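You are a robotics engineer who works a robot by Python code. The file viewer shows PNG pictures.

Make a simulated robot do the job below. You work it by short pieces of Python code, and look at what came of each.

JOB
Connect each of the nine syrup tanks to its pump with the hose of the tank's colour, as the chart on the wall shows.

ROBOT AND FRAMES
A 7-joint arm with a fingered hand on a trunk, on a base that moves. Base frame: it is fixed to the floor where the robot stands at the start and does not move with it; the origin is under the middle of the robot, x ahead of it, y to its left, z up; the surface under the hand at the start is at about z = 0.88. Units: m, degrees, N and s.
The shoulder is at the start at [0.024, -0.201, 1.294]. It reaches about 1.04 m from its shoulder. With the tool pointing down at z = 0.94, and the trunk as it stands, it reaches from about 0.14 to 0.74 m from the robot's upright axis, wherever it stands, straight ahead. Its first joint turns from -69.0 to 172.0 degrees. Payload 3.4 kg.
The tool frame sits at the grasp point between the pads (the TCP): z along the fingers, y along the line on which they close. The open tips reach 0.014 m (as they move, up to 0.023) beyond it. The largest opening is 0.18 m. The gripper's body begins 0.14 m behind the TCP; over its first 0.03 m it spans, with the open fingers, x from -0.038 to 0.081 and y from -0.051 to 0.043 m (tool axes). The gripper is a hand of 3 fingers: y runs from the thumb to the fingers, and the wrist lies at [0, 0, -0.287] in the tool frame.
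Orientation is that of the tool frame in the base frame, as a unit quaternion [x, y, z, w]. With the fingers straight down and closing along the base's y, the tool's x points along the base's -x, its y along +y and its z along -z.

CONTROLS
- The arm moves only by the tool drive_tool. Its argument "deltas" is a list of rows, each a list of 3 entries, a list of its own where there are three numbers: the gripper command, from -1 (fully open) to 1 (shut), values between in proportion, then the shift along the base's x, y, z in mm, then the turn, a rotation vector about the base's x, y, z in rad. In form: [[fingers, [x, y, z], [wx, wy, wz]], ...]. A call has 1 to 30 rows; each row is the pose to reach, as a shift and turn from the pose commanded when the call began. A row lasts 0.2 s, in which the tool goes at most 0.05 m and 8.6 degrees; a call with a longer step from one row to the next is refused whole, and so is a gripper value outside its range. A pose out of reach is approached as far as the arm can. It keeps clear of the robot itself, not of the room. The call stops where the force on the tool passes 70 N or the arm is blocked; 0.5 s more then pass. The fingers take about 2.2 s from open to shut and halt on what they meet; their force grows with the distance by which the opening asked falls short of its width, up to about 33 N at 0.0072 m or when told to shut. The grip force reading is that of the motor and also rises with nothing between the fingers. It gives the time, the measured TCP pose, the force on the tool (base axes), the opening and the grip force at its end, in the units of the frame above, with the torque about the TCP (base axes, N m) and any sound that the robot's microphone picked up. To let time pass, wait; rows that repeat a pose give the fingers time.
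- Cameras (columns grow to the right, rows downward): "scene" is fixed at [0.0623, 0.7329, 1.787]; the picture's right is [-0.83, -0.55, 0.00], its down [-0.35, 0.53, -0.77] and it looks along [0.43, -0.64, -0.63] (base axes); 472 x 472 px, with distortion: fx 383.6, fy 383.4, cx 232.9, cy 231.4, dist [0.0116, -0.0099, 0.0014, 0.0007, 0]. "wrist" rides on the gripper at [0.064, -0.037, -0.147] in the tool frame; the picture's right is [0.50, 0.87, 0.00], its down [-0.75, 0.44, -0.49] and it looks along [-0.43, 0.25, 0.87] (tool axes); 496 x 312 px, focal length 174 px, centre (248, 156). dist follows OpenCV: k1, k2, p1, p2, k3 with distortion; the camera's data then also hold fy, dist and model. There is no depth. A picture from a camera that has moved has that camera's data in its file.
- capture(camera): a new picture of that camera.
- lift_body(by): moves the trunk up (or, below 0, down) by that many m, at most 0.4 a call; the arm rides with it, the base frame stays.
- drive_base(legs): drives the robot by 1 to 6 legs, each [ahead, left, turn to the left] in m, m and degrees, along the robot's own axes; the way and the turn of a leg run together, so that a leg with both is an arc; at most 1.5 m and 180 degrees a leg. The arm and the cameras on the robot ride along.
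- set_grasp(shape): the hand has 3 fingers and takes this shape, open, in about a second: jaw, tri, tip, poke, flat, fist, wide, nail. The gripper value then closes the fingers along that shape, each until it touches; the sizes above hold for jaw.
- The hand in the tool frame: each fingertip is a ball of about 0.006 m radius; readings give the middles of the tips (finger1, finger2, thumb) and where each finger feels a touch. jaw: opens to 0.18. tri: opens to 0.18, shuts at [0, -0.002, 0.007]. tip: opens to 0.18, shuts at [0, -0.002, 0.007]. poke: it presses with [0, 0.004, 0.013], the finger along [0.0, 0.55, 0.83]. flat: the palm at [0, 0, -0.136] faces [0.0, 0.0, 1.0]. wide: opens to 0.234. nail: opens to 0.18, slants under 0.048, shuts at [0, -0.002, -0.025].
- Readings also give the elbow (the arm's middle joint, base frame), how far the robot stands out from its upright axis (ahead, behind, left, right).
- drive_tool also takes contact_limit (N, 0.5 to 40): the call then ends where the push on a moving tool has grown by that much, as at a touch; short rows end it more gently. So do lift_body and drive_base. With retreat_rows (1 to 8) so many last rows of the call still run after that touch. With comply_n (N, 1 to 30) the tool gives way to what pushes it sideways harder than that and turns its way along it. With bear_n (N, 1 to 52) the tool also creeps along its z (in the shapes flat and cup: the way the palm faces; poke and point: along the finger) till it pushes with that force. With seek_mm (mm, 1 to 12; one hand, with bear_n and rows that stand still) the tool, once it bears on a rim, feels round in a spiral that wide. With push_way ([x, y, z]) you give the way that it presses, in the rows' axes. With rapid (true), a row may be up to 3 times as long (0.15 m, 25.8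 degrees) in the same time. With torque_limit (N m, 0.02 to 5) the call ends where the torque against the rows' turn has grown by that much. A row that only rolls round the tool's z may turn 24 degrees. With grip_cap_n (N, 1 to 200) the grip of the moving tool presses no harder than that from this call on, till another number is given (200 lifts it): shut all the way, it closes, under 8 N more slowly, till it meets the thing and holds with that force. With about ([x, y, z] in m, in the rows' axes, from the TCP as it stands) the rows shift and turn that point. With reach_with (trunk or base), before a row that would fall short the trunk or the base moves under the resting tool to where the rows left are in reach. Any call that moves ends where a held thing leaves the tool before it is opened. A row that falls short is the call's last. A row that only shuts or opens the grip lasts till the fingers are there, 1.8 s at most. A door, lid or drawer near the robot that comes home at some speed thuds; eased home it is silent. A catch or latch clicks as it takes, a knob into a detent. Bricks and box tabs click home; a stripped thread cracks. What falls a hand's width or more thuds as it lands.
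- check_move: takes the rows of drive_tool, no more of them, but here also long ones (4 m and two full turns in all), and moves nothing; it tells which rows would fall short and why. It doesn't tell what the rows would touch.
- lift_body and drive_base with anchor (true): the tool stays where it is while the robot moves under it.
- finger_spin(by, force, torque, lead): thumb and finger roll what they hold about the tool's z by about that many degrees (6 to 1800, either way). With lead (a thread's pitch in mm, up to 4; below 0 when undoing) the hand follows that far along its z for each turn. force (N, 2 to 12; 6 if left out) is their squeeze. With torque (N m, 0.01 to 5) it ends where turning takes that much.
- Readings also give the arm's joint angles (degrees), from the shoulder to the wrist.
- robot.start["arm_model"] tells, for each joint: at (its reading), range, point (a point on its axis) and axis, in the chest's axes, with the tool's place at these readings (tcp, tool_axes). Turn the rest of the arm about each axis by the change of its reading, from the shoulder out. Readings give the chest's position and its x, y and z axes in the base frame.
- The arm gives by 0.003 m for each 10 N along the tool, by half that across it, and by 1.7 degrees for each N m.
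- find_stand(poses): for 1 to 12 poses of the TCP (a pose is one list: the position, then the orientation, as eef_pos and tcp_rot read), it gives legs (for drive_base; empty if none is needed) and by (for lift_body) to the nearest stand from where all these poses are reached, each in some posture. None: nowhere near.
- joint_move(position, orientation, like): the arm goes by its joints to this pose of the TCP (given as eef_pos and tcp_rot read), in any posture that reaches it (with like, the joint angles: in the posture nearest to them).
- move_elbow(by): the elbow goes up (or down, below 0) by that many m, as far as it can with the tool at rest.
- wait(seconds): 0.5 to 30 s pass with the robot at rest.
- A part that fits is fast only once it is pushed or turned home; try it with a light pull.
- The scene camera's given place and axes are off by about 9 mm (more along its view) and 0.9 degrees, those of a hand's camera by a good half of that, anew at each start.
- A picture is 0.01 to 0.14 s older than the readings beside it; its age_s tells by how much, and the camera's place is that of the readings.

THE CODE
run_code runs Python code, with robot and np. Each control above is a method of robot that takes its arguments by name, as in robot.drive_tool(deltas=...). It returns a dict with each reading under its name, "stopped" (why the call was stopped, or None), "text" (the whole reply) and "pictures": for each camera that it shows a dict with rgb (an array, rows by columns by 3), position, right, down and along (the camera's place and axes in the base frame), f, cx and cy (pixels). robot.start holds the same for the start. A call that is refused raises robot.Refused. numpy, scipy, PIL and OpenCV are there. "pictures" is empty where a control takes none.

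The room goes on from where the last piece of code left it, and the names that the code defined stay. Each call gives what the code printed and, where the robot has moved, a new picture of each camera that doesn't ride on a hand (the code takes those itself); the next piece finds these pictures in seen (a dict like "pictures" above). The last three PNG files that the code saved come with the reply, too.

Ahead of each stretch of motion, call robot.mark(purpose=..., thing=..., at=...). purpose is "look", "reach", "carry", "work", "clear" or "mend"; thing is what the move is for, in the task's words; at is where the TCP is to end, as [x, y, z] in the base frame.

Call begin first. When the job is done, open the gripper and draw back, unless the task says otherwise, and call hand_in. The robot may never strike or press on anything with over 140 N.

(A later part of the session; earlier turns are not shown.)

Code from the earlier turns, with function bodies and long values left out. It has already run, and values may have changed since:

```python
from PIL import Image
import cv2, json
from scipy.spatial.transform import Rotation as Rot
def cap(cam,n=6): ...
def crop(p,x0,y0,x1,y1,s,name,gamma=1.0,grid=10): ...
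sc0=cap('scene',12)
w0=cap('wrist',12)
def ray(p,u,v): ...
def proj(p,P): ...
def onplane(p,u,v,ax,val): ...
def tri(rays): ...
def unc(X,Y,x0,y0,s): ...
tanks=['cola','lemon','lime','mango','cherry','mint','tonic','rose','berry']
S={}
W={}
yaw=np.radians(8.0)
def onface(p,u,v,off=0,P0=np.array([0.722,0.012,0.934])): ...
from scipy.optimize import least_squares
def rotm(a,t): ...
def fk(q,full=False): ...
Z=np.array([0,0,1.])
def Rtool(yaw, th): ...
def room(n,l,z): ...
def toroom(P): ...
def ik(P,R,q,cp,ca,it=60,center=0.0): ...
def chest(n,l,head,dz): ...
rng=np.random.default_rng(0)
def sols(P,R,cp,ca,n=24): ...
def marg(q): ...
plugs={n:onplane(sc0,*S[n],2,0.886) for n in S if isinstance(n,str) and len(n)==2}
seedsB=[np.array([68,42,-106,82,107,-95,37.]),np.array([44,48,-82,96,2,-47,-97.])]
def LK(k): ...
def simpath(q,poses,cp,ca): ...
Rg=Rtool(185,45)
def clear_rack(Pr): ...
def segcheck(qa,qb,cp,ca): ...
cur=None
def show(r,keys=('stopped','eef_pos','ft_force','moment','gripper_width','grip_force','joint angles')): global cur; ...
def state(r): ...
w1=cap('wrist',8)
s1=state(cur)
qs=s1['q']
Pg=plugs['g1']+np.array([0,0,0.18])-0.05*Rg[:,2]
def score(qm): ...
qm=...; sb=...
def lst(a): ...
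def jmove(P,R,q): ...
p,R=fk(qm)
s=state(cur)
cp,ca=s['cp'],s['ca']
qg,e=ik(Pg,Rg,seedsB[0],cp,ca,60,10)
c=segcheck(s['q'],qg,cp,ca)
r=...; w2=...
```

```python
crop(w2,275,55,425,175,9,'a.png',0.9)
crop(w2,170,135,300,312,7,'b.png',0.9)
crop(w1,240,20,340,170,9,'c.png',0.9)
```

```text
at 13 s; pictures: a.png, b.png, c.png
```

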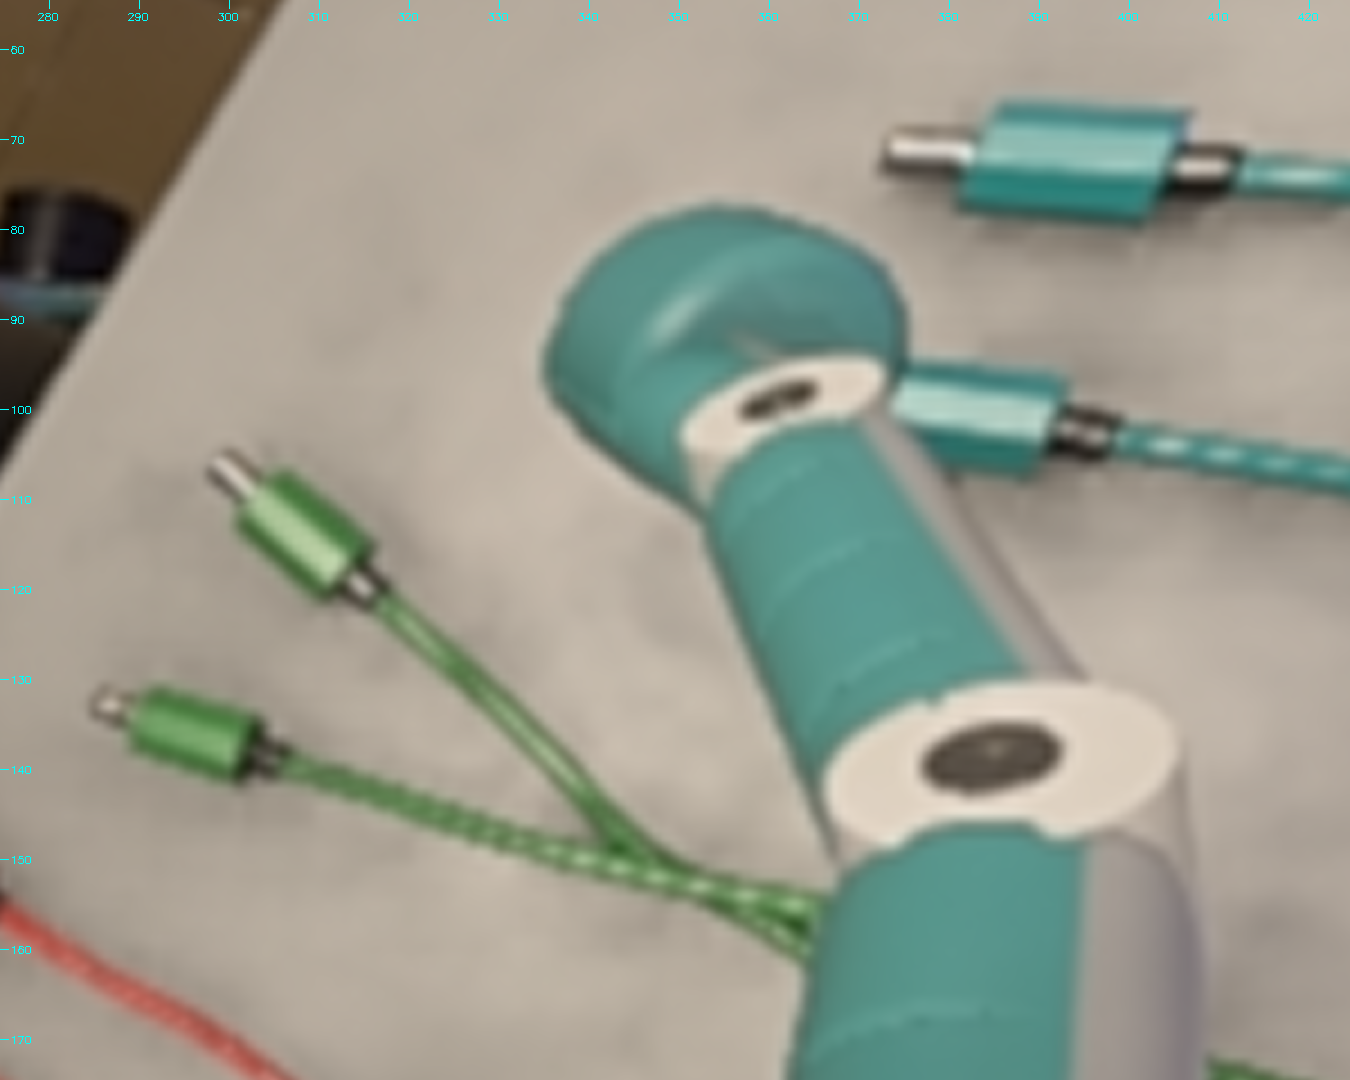

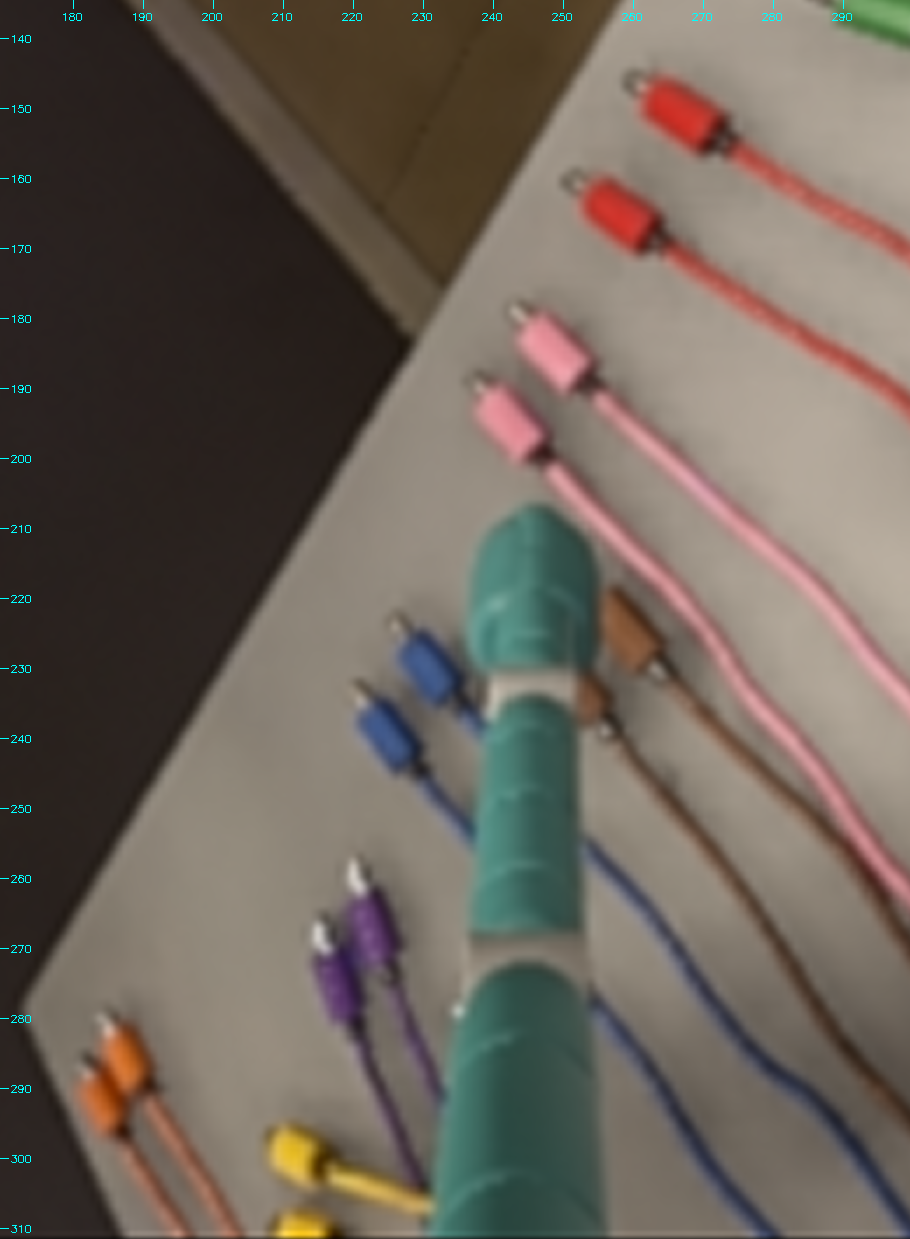

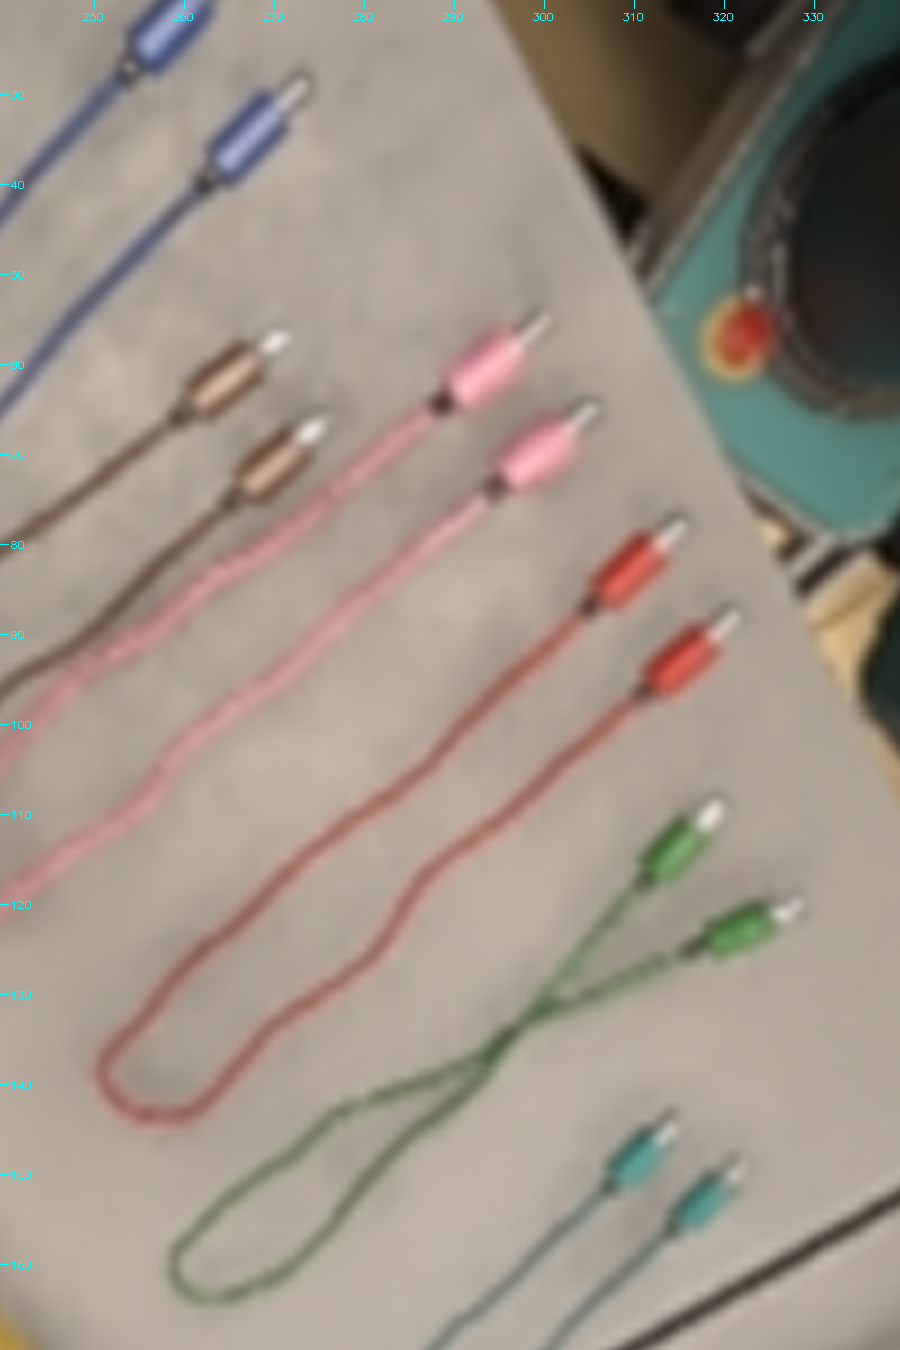

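```python
OBS=[]  # (picture, name, uv, sigma)
for n,uv in S.items(): OBS.append((sc0,n,uv,0.4))
for n,uv in W.items(): OBS.append((w0,n,uv,0.3))
for n,xy in dict(m2=(1075,162),g2=(303,537),g1=(195,735)).items(): OBS.append((w2,n,unc(*xy,275,55,9),0.3))
for n,xy in dict(r2=(683,115),r1=(620,215),p2=(553,353),p1=(510,423),b2=(428,668),b1=(388,735),v2=(373,927),v1=(338,985),o2=(125,1058),o1=(102,1102),y2=(298,1155)).items(): OBS.append((w2,n,unc(*xy,170,135,7),0.4))
for n,xy in dict(b2=(247,138),c1=(224,380),c2=(271,465),p1=(484,367),p2=(537,453),r1=(629,571),r2=(681,662),g1=(675,850),g2=(735,928),m1=(636,1160),m2=(701,1203)).items(): OBS.append((w1,n,unc(*xy,240,20,9),0.3))
for n,xy in {'rose':(58,147),'mint':(269,367),'cherry':(359,459),'mango':(438,541),'lime':(510,614),'lemon':(574,681),'cola':(634,742),5:(268,555),4:(381,659),3:(478,744),2:(563,823)}.items(): OBS.append((w1,n,unc(*xy,110,20,4.5),0.3))
PN=list(plugs)
def corr(p,c):
    B=np.stack([p['right'],p['down'],p['along']],1)
    U,_,Vt=np.linalg.svd(B);B=U@Vt
    B2=B@Rot.from_rotvec(c[:3]).as_matrix()
    o=dict(p);o['position']=p['position']+B@c[3:6];o['right'],o['down'],o['along']=B2.T
    if len(c)>6: o['cx']=p['cx']+c[6];o['cy']=p['cy']+c[6]
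    return o
def portpos(n,g):
    k,z=(tanks.index(n)+1,g[4]) if isinstance(n,str) else (n,g[5])
    Ln=np.array([-np.sin(g[2]),np.cos(g[2]),0]);Nn=np.array([np.cos(g[2]),np.sin(g[2]),0])
    return np.array([g[0],g[1],z])+(5-k)*g[3]*Ln+(0 if isinstance(n,str) else g[6])*Nn
def resid(x):
    cs,cw,g,zp=x[:6],x[6:12],x[12:19],x[19];xy=x[20:].reshape(-1,2);res=[];cache={}
    for p,n,uv,sg in OBS:
        if id(p) not in cache: cache[id(p)]=corr(p,cs if 'dist' in p else cw)
        P=np.r_[xy[PN.index(n)],zp] if n in PN else (n if False else portpos(n,g))
        res+=list((proj(cache[id(p)],P)[0]-uv)/sg)
    return np.r_[res,cs[:3]/0.012,cs[3:]/0.009,cw[:3]/0.008,cw[3:]/0.004,g[6]/0.004]
x=np.r_[np.zeros(12),0.722,0.012,yaw,0.09,0.934,1.115,0,0.886,np.array([plugs[n][:2] for n in PN]).ravel()]
sol=least_squares(resid,x,loss='soft_l1');x=sol.x
cov=np.linalg.inv(sol.jac.T@sol.jac);sd=np.sqrt(np.diag(cov))
print('rms',np.sqrt(np.mean(sol.fun**2)))
CS,CW,G,ZP=x[:6],x[6:12],x[12:19],x[19]
print(CS,sd[:6]);print(CW,sd[6:12]);print(G,sd[12:19],np.degrees(G[2]));print(ZP,sd[19])
for i,n in enumerate(PN): plugs[n]=np.r_[x[20+2*i:22+2*i],ZP]
print(plugs['g1'],plugs['g2'])
c=corr(w2,CW)
for nm,pts in dict(m2=[(882,150),(975,155),(1172,166),(1240,172),(1090,106),(1055,220)],g1=[(95,703),(133,715),(252,752),(288,764)],g2=[(218,460),(255,495),(348,575),(378,600)]).items():
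    Q=np.array([onplane(c,*unc(*xy,275,55,9),2,ZP) for xy in pts]);d=Q[0]-Q[3]
    print(nm,np.linalg.norm(np.diff(Q,axis=0),axis=1),np.degrees(np.arctan2(d[1],d[0]))%360)
```

```text
rms 0.5913057532041884
[-0.0045 -0.0052 -0.0114  0.0129 -0.0058  0.0038] [0.0023 0.0032 0.0025 0.0042 0.0045 0.002 ]
[-0.0055 -0.0007 -0.0175  0.0019  0.0007 -0.0039] [0.0018 0.0016 0.0018 0.002  0.0019 0.003 ]
[ 0.7135  0.0148  0.1536  0.0899  0.9404  1.1213 -0.001 ] [0.0014 0.0016 0.002  0.0002 0.0027 0.0028 0.0008] 8.798336172777026
0.8895574980383555 0.003054070225488649
[0.3044 0.2266 0.8896] [0.2916 0.2729 0.8896]
m2 [0.0138 0.0268 0.0087 0.0242 0.018 ] 206.624567670299
g1 [0.0103 0.0302 0.0086] 206.53686907006968
g2 [0.0124 0.0285 0.0087] 181.22235950121126
at 13 s; pictures: none, as the robot has not moved
```

```python
yaw=G[2]; N=np.array([np.cos(yaw),np.sin(yaw),0]); L=np.array([-np.sin(yaw),np.cos(yaw),0]); YAW=np.degrees(yaw)
def gcmd(w): return float(np.clip(1-2*w/0.18,-1,1))
grip=-1.0
def rows_of(poses,s):
    return [[float(g),lst((P-s['P'])*1000),lst(Rot.from_matrix(R@s['R'].T).as_rotvec())] for P,R,g in poses]
def drive(poses,quiet=False,**kw):
    global grip,cur
    s=state(cur)
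    r=robot.drive_tool(deltas=rows_of(poses,s),**kw); grip=poses[-1][2]
    if quiet: cur=r
    else: show(r)
    return r
def check(poses):
    r=robot.check_move(deltas=rows_of(poses,state(cur)));return r['text']
def ease(n,a=0.25):
    t=np.linspace(0,1,n+1)[1:];v=1/(1-a)
    return np.where(t<a,v*t*t/(2*a),np.where(t>1-a,1-v*(1-t)**2/(2*a),v*(t-a/2)))
def line(P,R,g=None,v=0.04,w=7.5,nmin=2,g0=None):
    s=state(cur);g=grip if g is None else g
    rv=Rot.from_matrix(R@s['R'].T).as_rotvec()
    n=max(nmin,int(np.ceil(max(np.linalg.norm(P-s['P'])/v,np.degrees(np.linalg.norm(rv))/w)/0.75)))
    return [(s['P']+(P-s['P'])*t,Rot.from_rotvec(rv*t).as_matrix()@s['R'],g) for t in ease(n)]
PIN=np.array([0,0.0085,0.007])
def fwd(yw): return np.array([np.cos(np.radians(yw)),np.sin(np.radians(yw)),0])
TH=48
R=Rtool(206.5,TH);Pp=plugs['g1']-0.005*fwd(206.5)
P=Pp-R@PIN+0.05*Z
ps=line(P,R,gcmd(0.04),nmin=10);print(check(ps))
r=drive(ps);print(r['fingertips'])
w3=cap('wrist',8); s3=state(cur)
crop(w3,130,0,400,240,5,'a.png',0.8)
sc=cap('scene',8);crop(sc,130,230,310,410,6,'b.png',0.8)
```

```text
every row is in reach
fingertips at the last pose, as now bent (base frame): [[0.298, 0.314, 0.911], [0.371, 0.165, 0.911], [0.248, 0.197, 1.017]]
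{'stopped': None, 'eef_pos': [0.3094, 0.2289, 0.9524], 'ft_force': [-0.3, 0.0, -0.2], 'moment': [0.0, 0.02, -0.02], 'gripper_width': 0.0402, 'grip_force': 0.0, 'joint angles': [70.5, 33.0, -94.2, 95.4, 115.8, -96.5, 66.3]} room [0.3408 0.1789 0.9524] elbow [ 0.44 -0.08  1.28]
[[0.0228, 0.0127, 0.0071], [-0.0232, 0.0147, 0.0078], [-0.0003, -0.0271, 0.0074]]
at 16 s; pictures: scene, a.png, b.png
```

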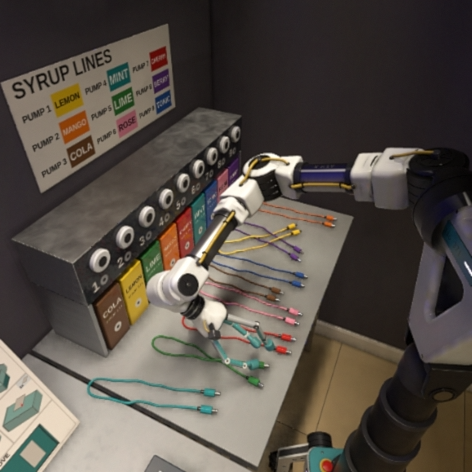

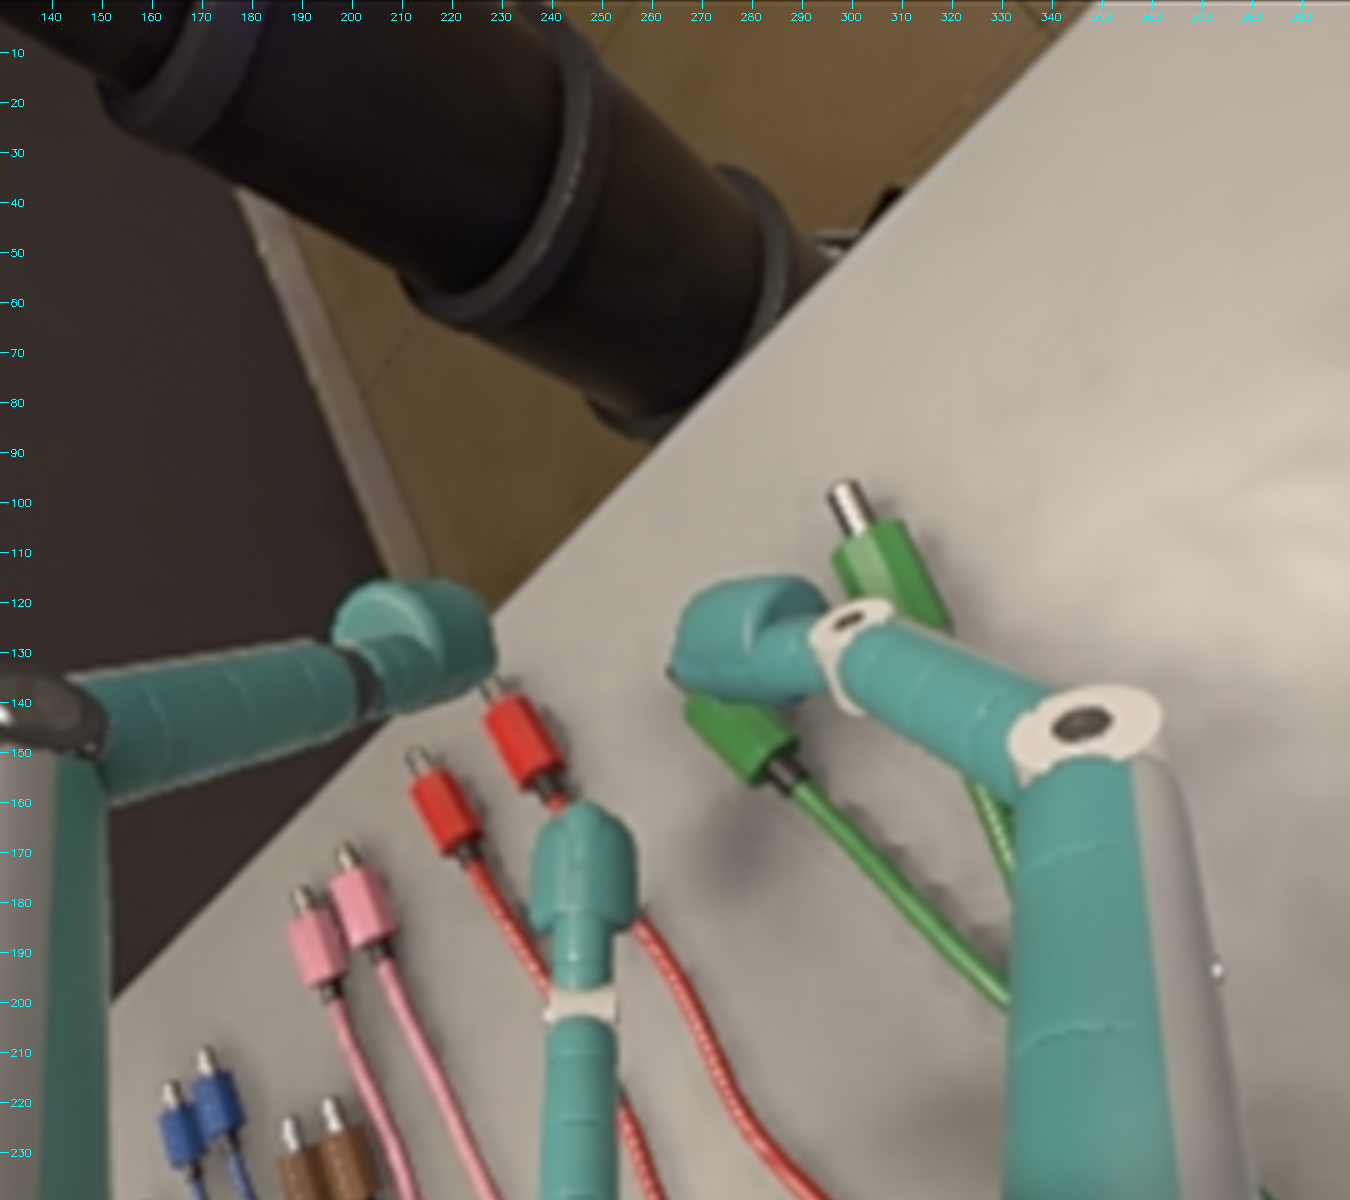

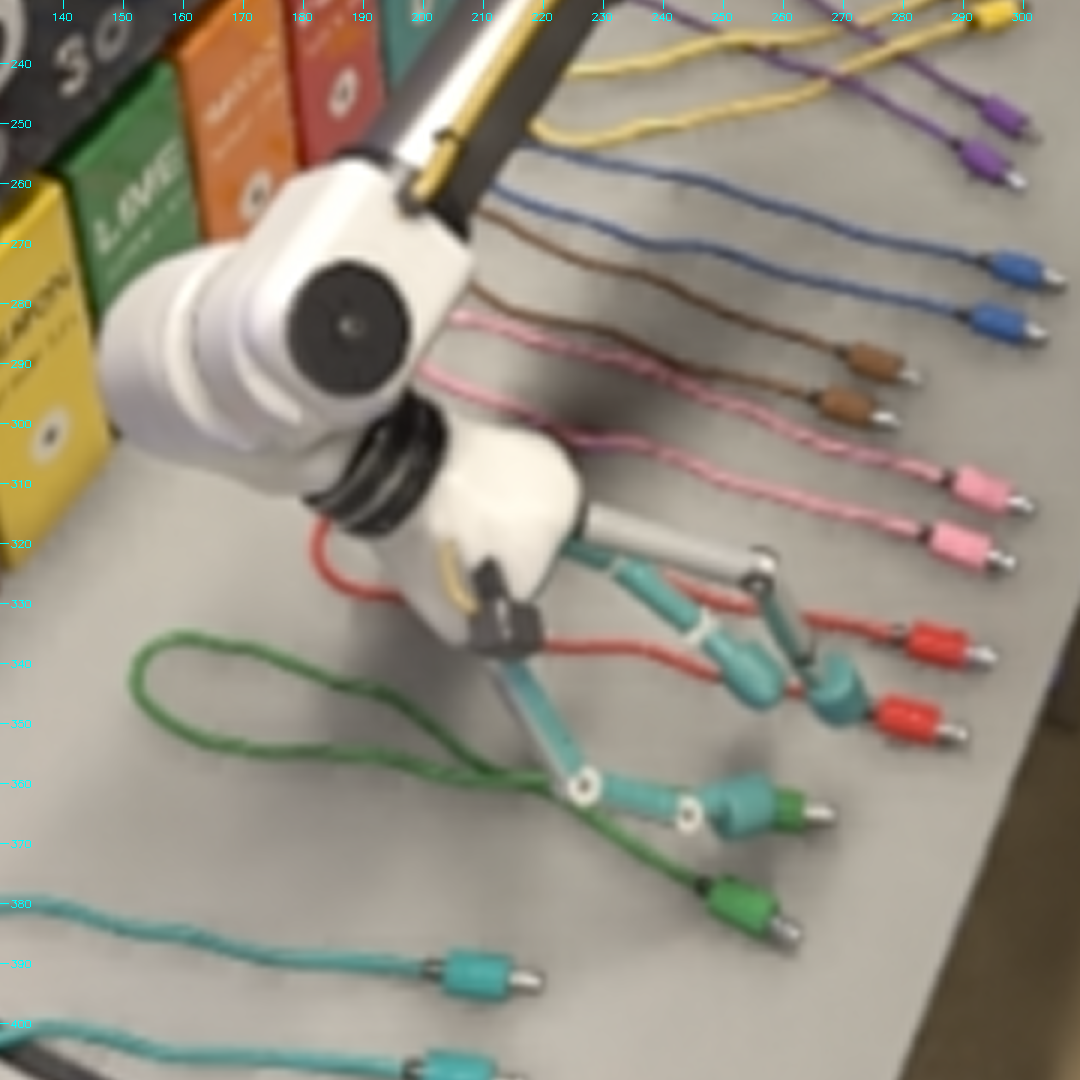

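```python
for n,xy in dict(r2=(522,737),r1=(446,808),p2=(362,905),p1=(316,945),b2=(217,1102),b1=(182,1135),g1=(741,737)).items(): OBS.append((w3,n,unc(*xy,130,0,5),0.35))
def BA():
    global x,CS,CW,G,ZP,sol
    sol=least_squares(resid,x,loss='soft_l1');x=sol.x
    sd=np.sqrt(np.diag(np.linalg.inv(sol.jac.T@sol.jac)))
    print('rms',np.sqrt(np.mean(sol.fun**2)))
    CS,CW,G,ZP=x[:6],x[6:12],x[12:19],x[19]
    print(CW,sd[6:12]);print(G,sd[12:19],np.degrees(G[2]));print(ZP,sd[19])
    for i,n in enumerate(PN): plugs[n]=np.r_[x[20+2*i:22+2*i],ZP]
BA();print(plugs['g1'])
DIM=dict(R=0.0085,Lb=0.028,rt=0.0035,Lt=0.013,rb=0.004,Lo=0.009)
def ring(C,d,r,n=16):
    a=np.cross(d,Z if abs(d[2])<0.9 else L);a/=np.linalg.norm(a);b=np.cross(d,a);t=np.arange(n)*2*np.pi/n
    return C+r*(np.outer(np.cos(t),a)+np.outer(np.sin(t),b))
def hulls(c,C,d,D=None):
    D=D or DIM;h=D['Lb']/2;out=[]
    for a,b,r in((-h,h,D['R']),(h,h+D['Lt'],D['rt']),(-h-D['Lo'],-h,D['rb'])):
        uv=proj(c,np.vstack([ring(C+a*d,d,r),ring(C+b*d,d,r)]));out.append(cv2.convexHull(uv.astype(np.float32))[:,0])
    return out
def view(p,cen,half,s,polys=(),pts=(),name='a.png',gamma=0.85):
    x0,y0=int(cen[0]-half),int(cen[1]-half)
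    o=crop(p,x0,y0,x0+2*half,y0+2*half,s,None,gamma)
    f=lambda uv:np.round(((np.array(uv)-[x0,y0]+0.5)*s-0.5)*16).astype(np.int32)
    for h in polys: cv2.polylines(o,[f(h)],True,(255,0,255),1,cv2.LINE_AA,4)
    for u in pts: cv2.drawMarker(o,tuple(int(v) for v in f(u)//16),(255,0,0),cv2.MARKER_CROSS,10,1)
    if name: Image.fromarray(o).save(name)
    return o
c=corr(w3,CW)
tips=np.array(cur['fingertips'])@s3['R'].T+s3['P']
view(w3,(262,140),70,9,hulls(c,plugs['g1'],fwd(206.5))+hulls(c,plugs['g2'],fwd(181))+hulls(c,plugs['r2'],fwd(190)),proj(c,tips));
```

```text
rms 0.7105479070179826
[-0.0056  0.0005 -0.0186  0.0027 -0.0007 -0.0014] [0.0014 0.0014 0.0015 0.0017 0.0013 0.0022]
[ 0.7123  0.0159  0.1545  0.0898  0.9379  1.1188 -0.0011] [0.0011 0.0012 0.0018 0.0001 0.0021 0.0021 0.0007] 8.85010911099918
0.8863556175685933 0.0021976064163769654
[0.3037 0.2272 0.8864]
at 16 s; pictures: a.png
```

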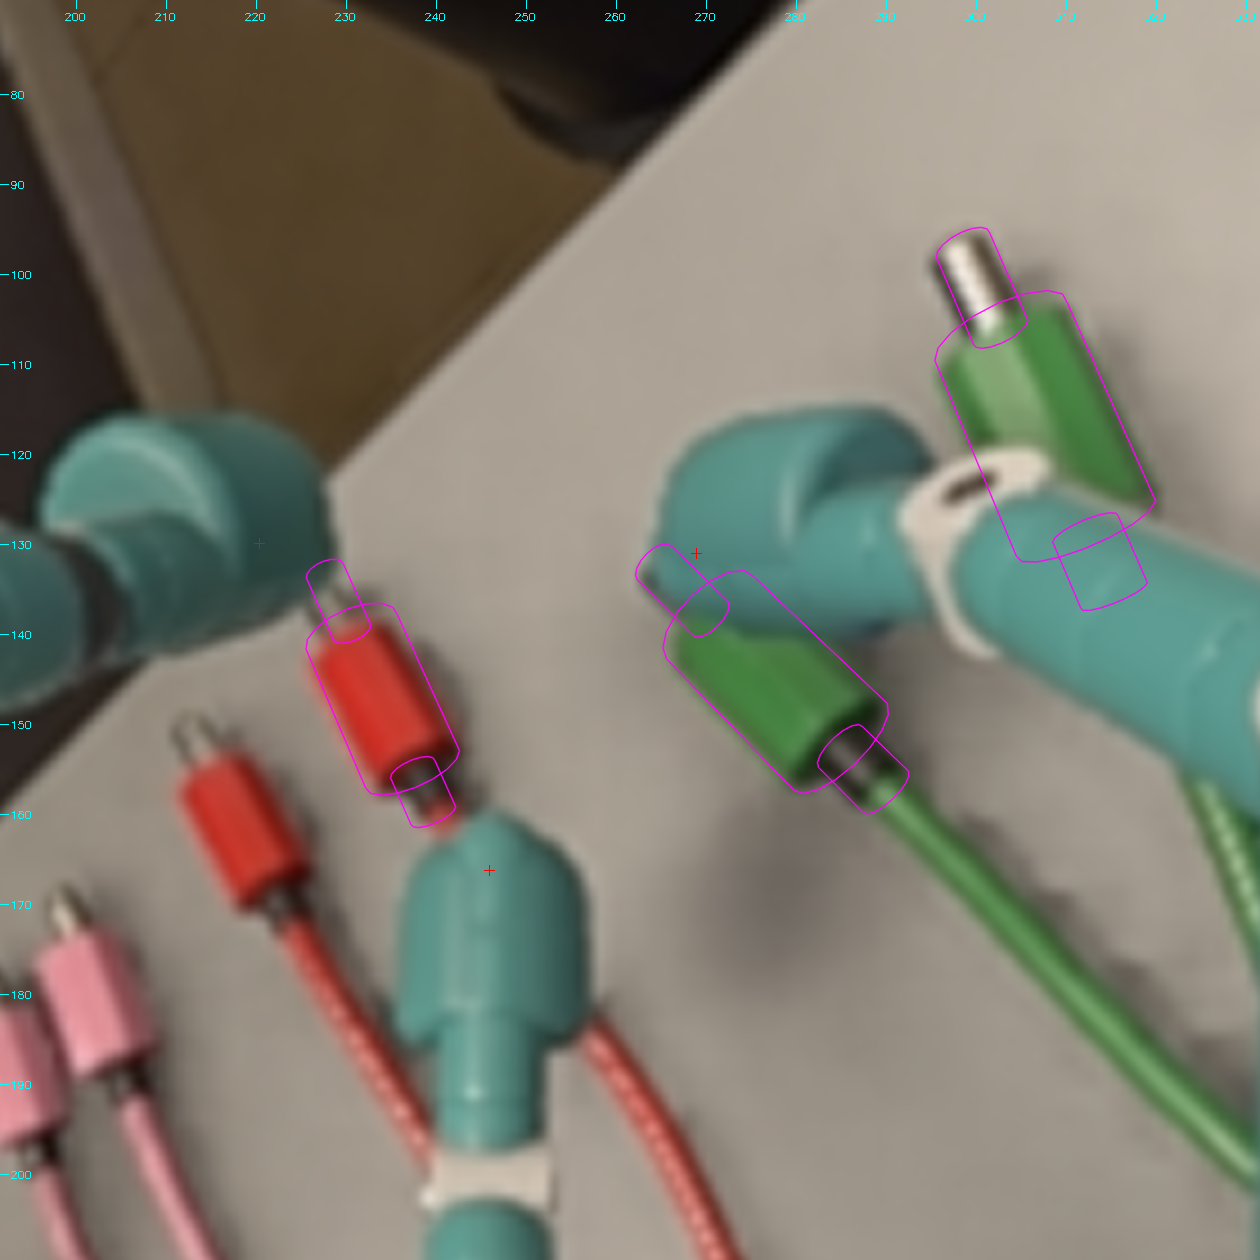

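```python
R=Rtool(206.5,TH);Pp=plugs['g1']-0.004*fwd(206.5)
P=Pp-R@PIN
r=drive(line(P+0.010*Z,R,gcmd(0.031),v=0.02))
s=state(cur);tp=np.array(r['fingertips'])@s['R'].T+s['P'];print(tp)
r=drive([(P+dz*Z,R,grip) for dz in (0.007,0.005,0.003,0.001,-0.001,-0.003)],contact_limit=2.5)
print(r['text'])
s=state(cur);tp=np.array(r['fingertips'])@s['R'].T+s['P'];print(tp)
w4=cap('wrist',8);s4=s;c=corr(w4,CW)
view(w4,(250,145),50,12,hulls(c,plugs['g1'],fwd(206.5)),proj(c,tp));
```

```text
{'stopped': None, 'eef_pos': [0.3082, 0.2269, 0.9052], 'ft_force': [-0.1, 0.9, -1.3], 'moment': [-0.01, 0.02, 0.04], 'gripper_width': 0.031, 'grip_force': 0.1, 'joint angles': [67.8, 31.1, -96.7, 91.4, 113.2, -94.0, 63.0]} room [0.3393 0.1771 0.9052] elbow [ 0.44 -0.07  1.26]
[[0.302  0.2449 0.8921]
 [0.3176 0.2118 0.8927]
 [0.291  0.2177 0.917 ]]
{'stopped': "stopped in row 5: the force on the tool changed by as much as was asked; the commanded pose now lies on the row's line, as far along as the tool got", 'eef_pos': [0.3052, 0.2292, 0.9023], 'ft_force': [-0.3, -0.9, 0.0], 'moment': [0.03, -0.01, -0.01], 'gripper_width': 0.031, 'grip_force': 0.0, 'joint angles': [67.4, 30.7, -96.6, 90.9, 112.8, -93.7, 62.9]} room [0.3367 0.1798 0.9023] elbow [ 0.43 -0.07  1.26]
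    touch [[0.0393, 0.0239, -0.0112], None, None]
time: 18.6
eef_pos: [0.3052, 0.2292, 0.9023]
tcp_rot: [0.481, 0.777, -0.346, -0.214]
ft_force: [-0.3, -0.9, 0.0]
moment: [0.03, -0.01, -0.01]
gripper_width: 0.031
grip_force: 0.0
shape: jaw
fingertips: [[0.0189, 0.0114, 0.0069], [-0.0191, 0.0112, 0.0071], [-0.0005, -0.0218, 0.0066]]
touch: [[0.0393, 0.0239, -0.0112], -, -]
joint angles: [67.4, 30.7, -96.6, 90.9, 112.8, -93.7, 62.9]
elbow: [0.4384, -0.0004, 1.2566]
joints allow a turn about the tool's z of: [130.0, -240.0]
trunk travel left (down, up): [-0.499, 0.043]
robot x, y, heading: [-0.0387, 0.1468, 30.2]
stands out: [0.613, 0.284, 0.269, 0.449]
chest position: [-0.0326, 0.1443, 1.3923]
chest axes: [[0.8651, 0.5017, -0.0041], [-0.5016, 0.8651, 0.0035], [0.0054, -0.001, 1.0]]
stopped in row 5: the force on the tool changed by as much as was asked; the commanded pose now lies on the row's line, as far along as the tool got
[[0.299  0.2472 0.8892]
 [0.3157 0.2131 0.8892]
 [0.288  0.2201 0.9141]]
at 19 s; pictures: scene, a.png
```

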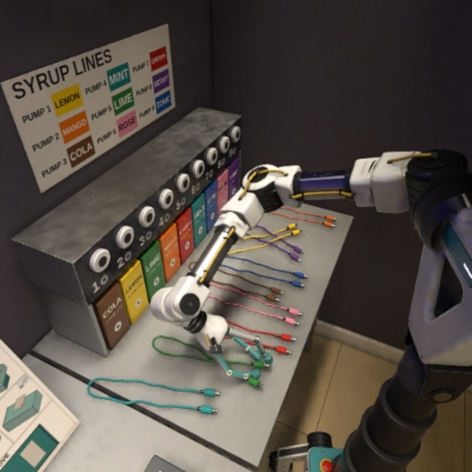

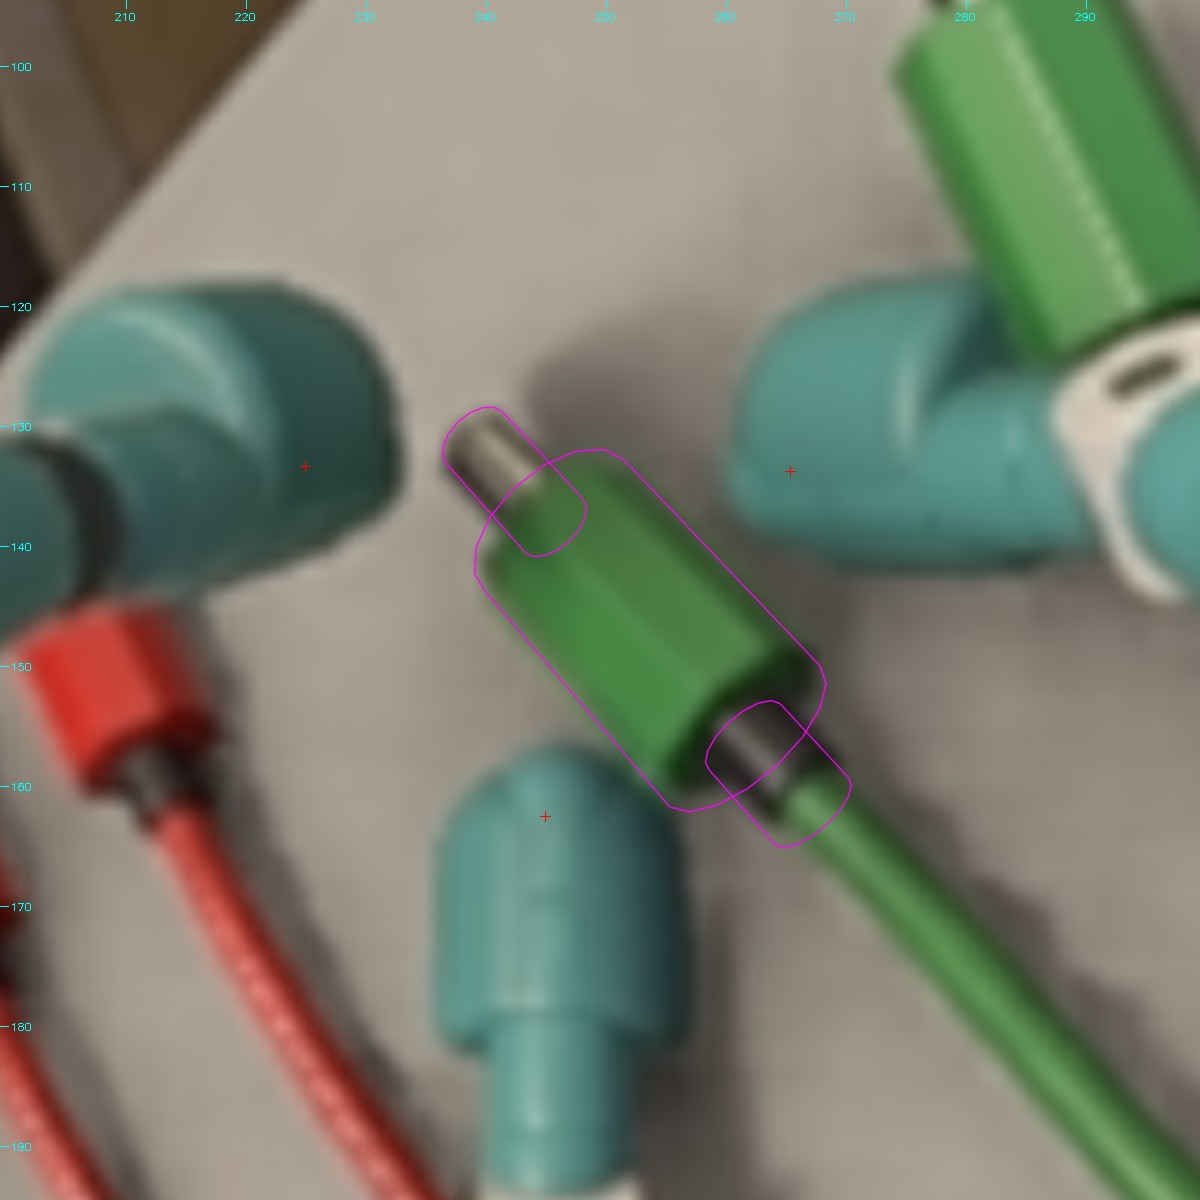

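```python
def cmdpos():
    # commanded TCP position, from the fingertip preview of check_move (moves nothing)
    k='fingertips at the last pose, as now bent (base frame)';out=[]
    for d in (np.arange(5)-2)*0.2:
        out.append(np.array(robot.check_move(deltas=[[grip,[d,d,d],[0,0,0]]])[k]).mean(0)-d/1000)
    s=state(cur);return np.mean(out,0)-s['R']@np.mean(cur['fingertips'],0)
CMD=dict(P=cmdpos(),R=state(cur)['R']);print(CMD['P'],state(cur)['P'])
def drive(poses,quiet=False,**kw):
    global grip,cur,CMD
    r=robot.drive_tool(deltas=rows_of(poses,CMD),**kw); grip=poses[-1][2]; cur=r
    if r['stopped'] is None and not any(k in kw for k in('bear_n','comply_n','seek_mm')): CMD=dict(P=poses[-1][0].copy(),R=poses[-1][1].copy())
    else: CMD=dict(P=cmdpos(),R=poses[-1][1].copy() if Rot.from_matrix(poses[-1][1]@state(r)['R'].T).magnitude()<0.03 else state(r)['R'])
    if not quiet: show(r);print('   err mm',((state(r)['P']-CMD['P'])*1000).round(1),np.degrees(Rot.from_matrix(state(r)['R']@CMD['R'].T).as_rotvec()).round(1))
    return r
def check(poses): return robot.check_move(deltas=rows_of(poses,CMD))['text']
def line(P,R,g=None,v=0.04,w=7.5,nmin=2,frm=None):
    s=frm or CMD;g=grip if g is None else g
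    rv=Rot.from_matrix(R@s['R'].T).as_rotvec()
    n=max(nmin,int(np.ceil(max(np.linalg.norm(P-s['P'])/v,np.degrees(np.linalg.norm(rv))/w)/0.75)))
    return [(s['P']+(P-s['P'])*t,Rot.from_rotvec(rv*t).as_matrix()@s['R'],g) for t in ease(n)]
def tipsW():
    s=state(cur);return np.array(cur['fingertips'])@s['R'].T+s['P']
R=CMD['R'];P=CMD['P']-0.004*fwd(206.5)-0.001*L
r=drive([(P,R,gcmd(0.026)),(P-0.003*Z,R,gcmd(0.022)),(P-0.0035*Z,R,gcmd(0.010)),(P-0.0035*Z,R,gcmd(0.010)),(P-0.0035*Z,R,gcmd(0.010))])
print(r['fingertips'],tipsW())
w5=cap('wrist',8);s5=state(cur);c=corr(w5,CW)
view(w5,(250,145),50,12,hulls(c,plugs['g1'],fwd(206.5)),proj(c,tipsW()));
```

```text
[0.306  0.2293 0.9016] [0.3052 0.2292 0.9023]
{'stopped': 'stopped in row 5: the held thing left the tool; the commanded pose is now the measured one', 'eef_pos': [0.3088, 0.2307, 0.9026], 'ft_force': [-0.6, -0.9, 0.5], 'moment': [-0.03, 0.01, -0.01], 'gripper_width': 0.0089, 'grip_force': 0.0, 'joint angles': [67.4, 30.3, -96.3, 90.0, 113.0, -94.4, 62.3]} room [0.3405 0.1808 0.9026] elbow [ 0.44 -0.06  1.26]
   err mm [-1.   0.1 -0. ] [0.  0.2 0.2]
[[0.0135, 0.0001, 0.0073], [-0.011, 0.0028, 0.0069], [0.0003, -0.0115, 0.0072]] [[0.2979 0.2404 0.8977]
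 [0.3108 0.2194 0.8959]
 [0.297  0.2251 0.9064]]
at 21 s; pictures: scene, a.png
```

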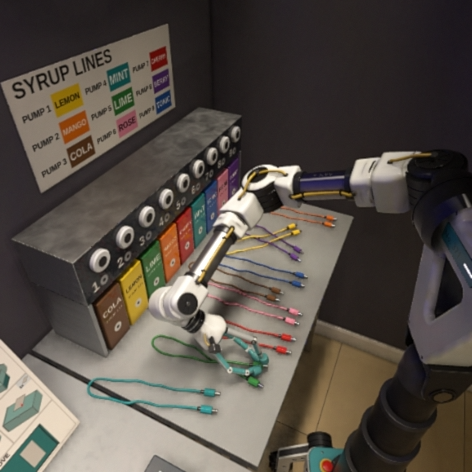

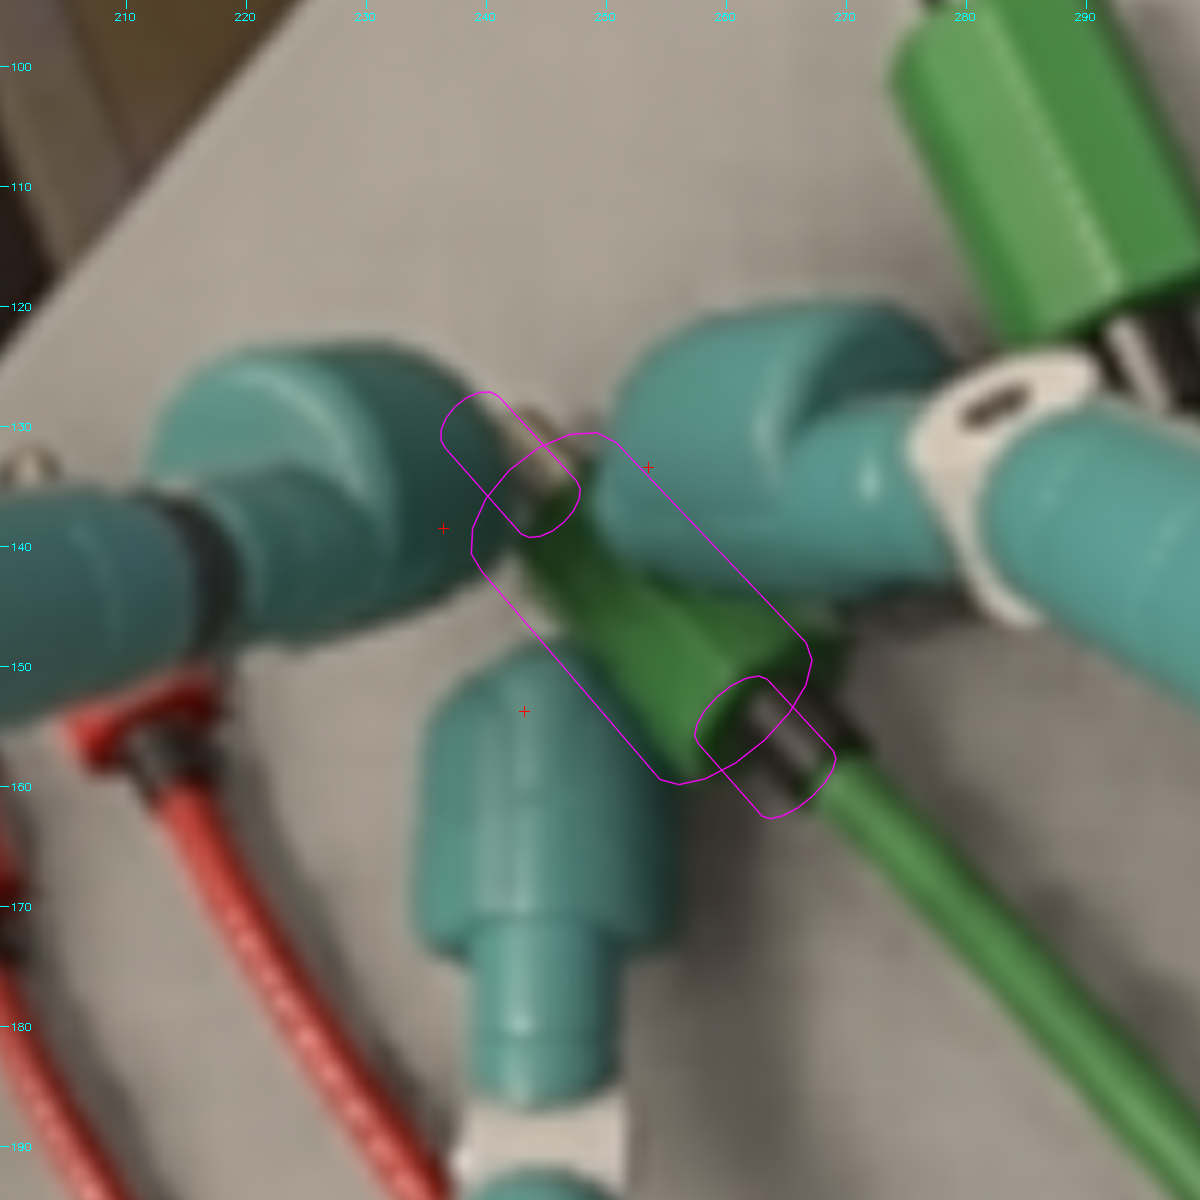

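```python
def toolcam(p,s):
    c=corr(p,CW);o=dict(c);o['position']=s['R'].T@(c['position']-s['P'])
    for k in('right','down','along'):o[k]=s['R'].T@c[k]
    return o
tc=toolcam(w3,s3);print(tc['position'],tc['along'])
rad=np.array([.866,.5,0]);tan=np.array([.5,-.866,0])
for uv in[(299.3,123.5),(345.7,143.5)]:
    o,d=ray(tc,*uv)
    for off in(0.006,0.0075):
        Q=o+d*(off-o@tan)/(d@tan);print(uv,off,Q@rad,Q[2])
view(w4,(270,130),50,12,name='a.png',gamma=0.7);
view(w5,(270,130),50,12,name='b.png',gamma=0.7);
print(cur['text'])
```

```text
[ 0.0662 -0.0348 -0.1476] [-0.432   0.2501  0.8665]
(299.3, 123.5) 0.006 0.05138789218222031 -0.02041465824925376
(299.3, 123.5) 0.0075 0.05108840782879599 -0.023747468807189323
(345.7, 143.5) 0.006 0.06392965838459465 -0.0676266435185422
(345.7, 143.5) 0.0075 0.06330156397781372 -0.0697224406648042
time: 20.7
eef_pos: [0.3088, 0.2307, 0.9026]
tcp_rot: [0.479, 0.777, -0.347, -0.215]
ft_force: [-0.6, -0.9, 0.5]
mean force: [-0.71, -1.0, 12.1]
moment: [-0.03, 0.01, -0.01]
gripper_width: 0.0089
grip_force: 0.0
shape: jaw
fingertips: [[0.0135, 0.0001, 0.0073], [-0.011, 0.0028, 0.0069], [0.0003, -0.0115, 0.0072]]
joint angles: [67.4, 30.3, -96.3, 90.0, 113.0, -94.4, 62.3]
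elbow: [0.4417, 0.0033, 1.2579]
joints allow a turn about the tool's z of: [130.0, -240.0]
trunk travel left (down, up): [-0.5, 0.043]
robot x, y, heading: [-0.0388, 0.1467, 30.2]
stands out: [0.617, 0.284, 0.269, 0.446]
chest position: [-0.0327, 0.1444, 1.3921]
chest axes: [[0.865, 0.5017, -0.0043], [-0.5017, 0.865, 0.0034], [0.0054, -0.0008, 1.0]]
stopped in row 5: the held thing left the tool; the commanded pose is now the measured one
at 21 s; pictures: a.png, b.png
```

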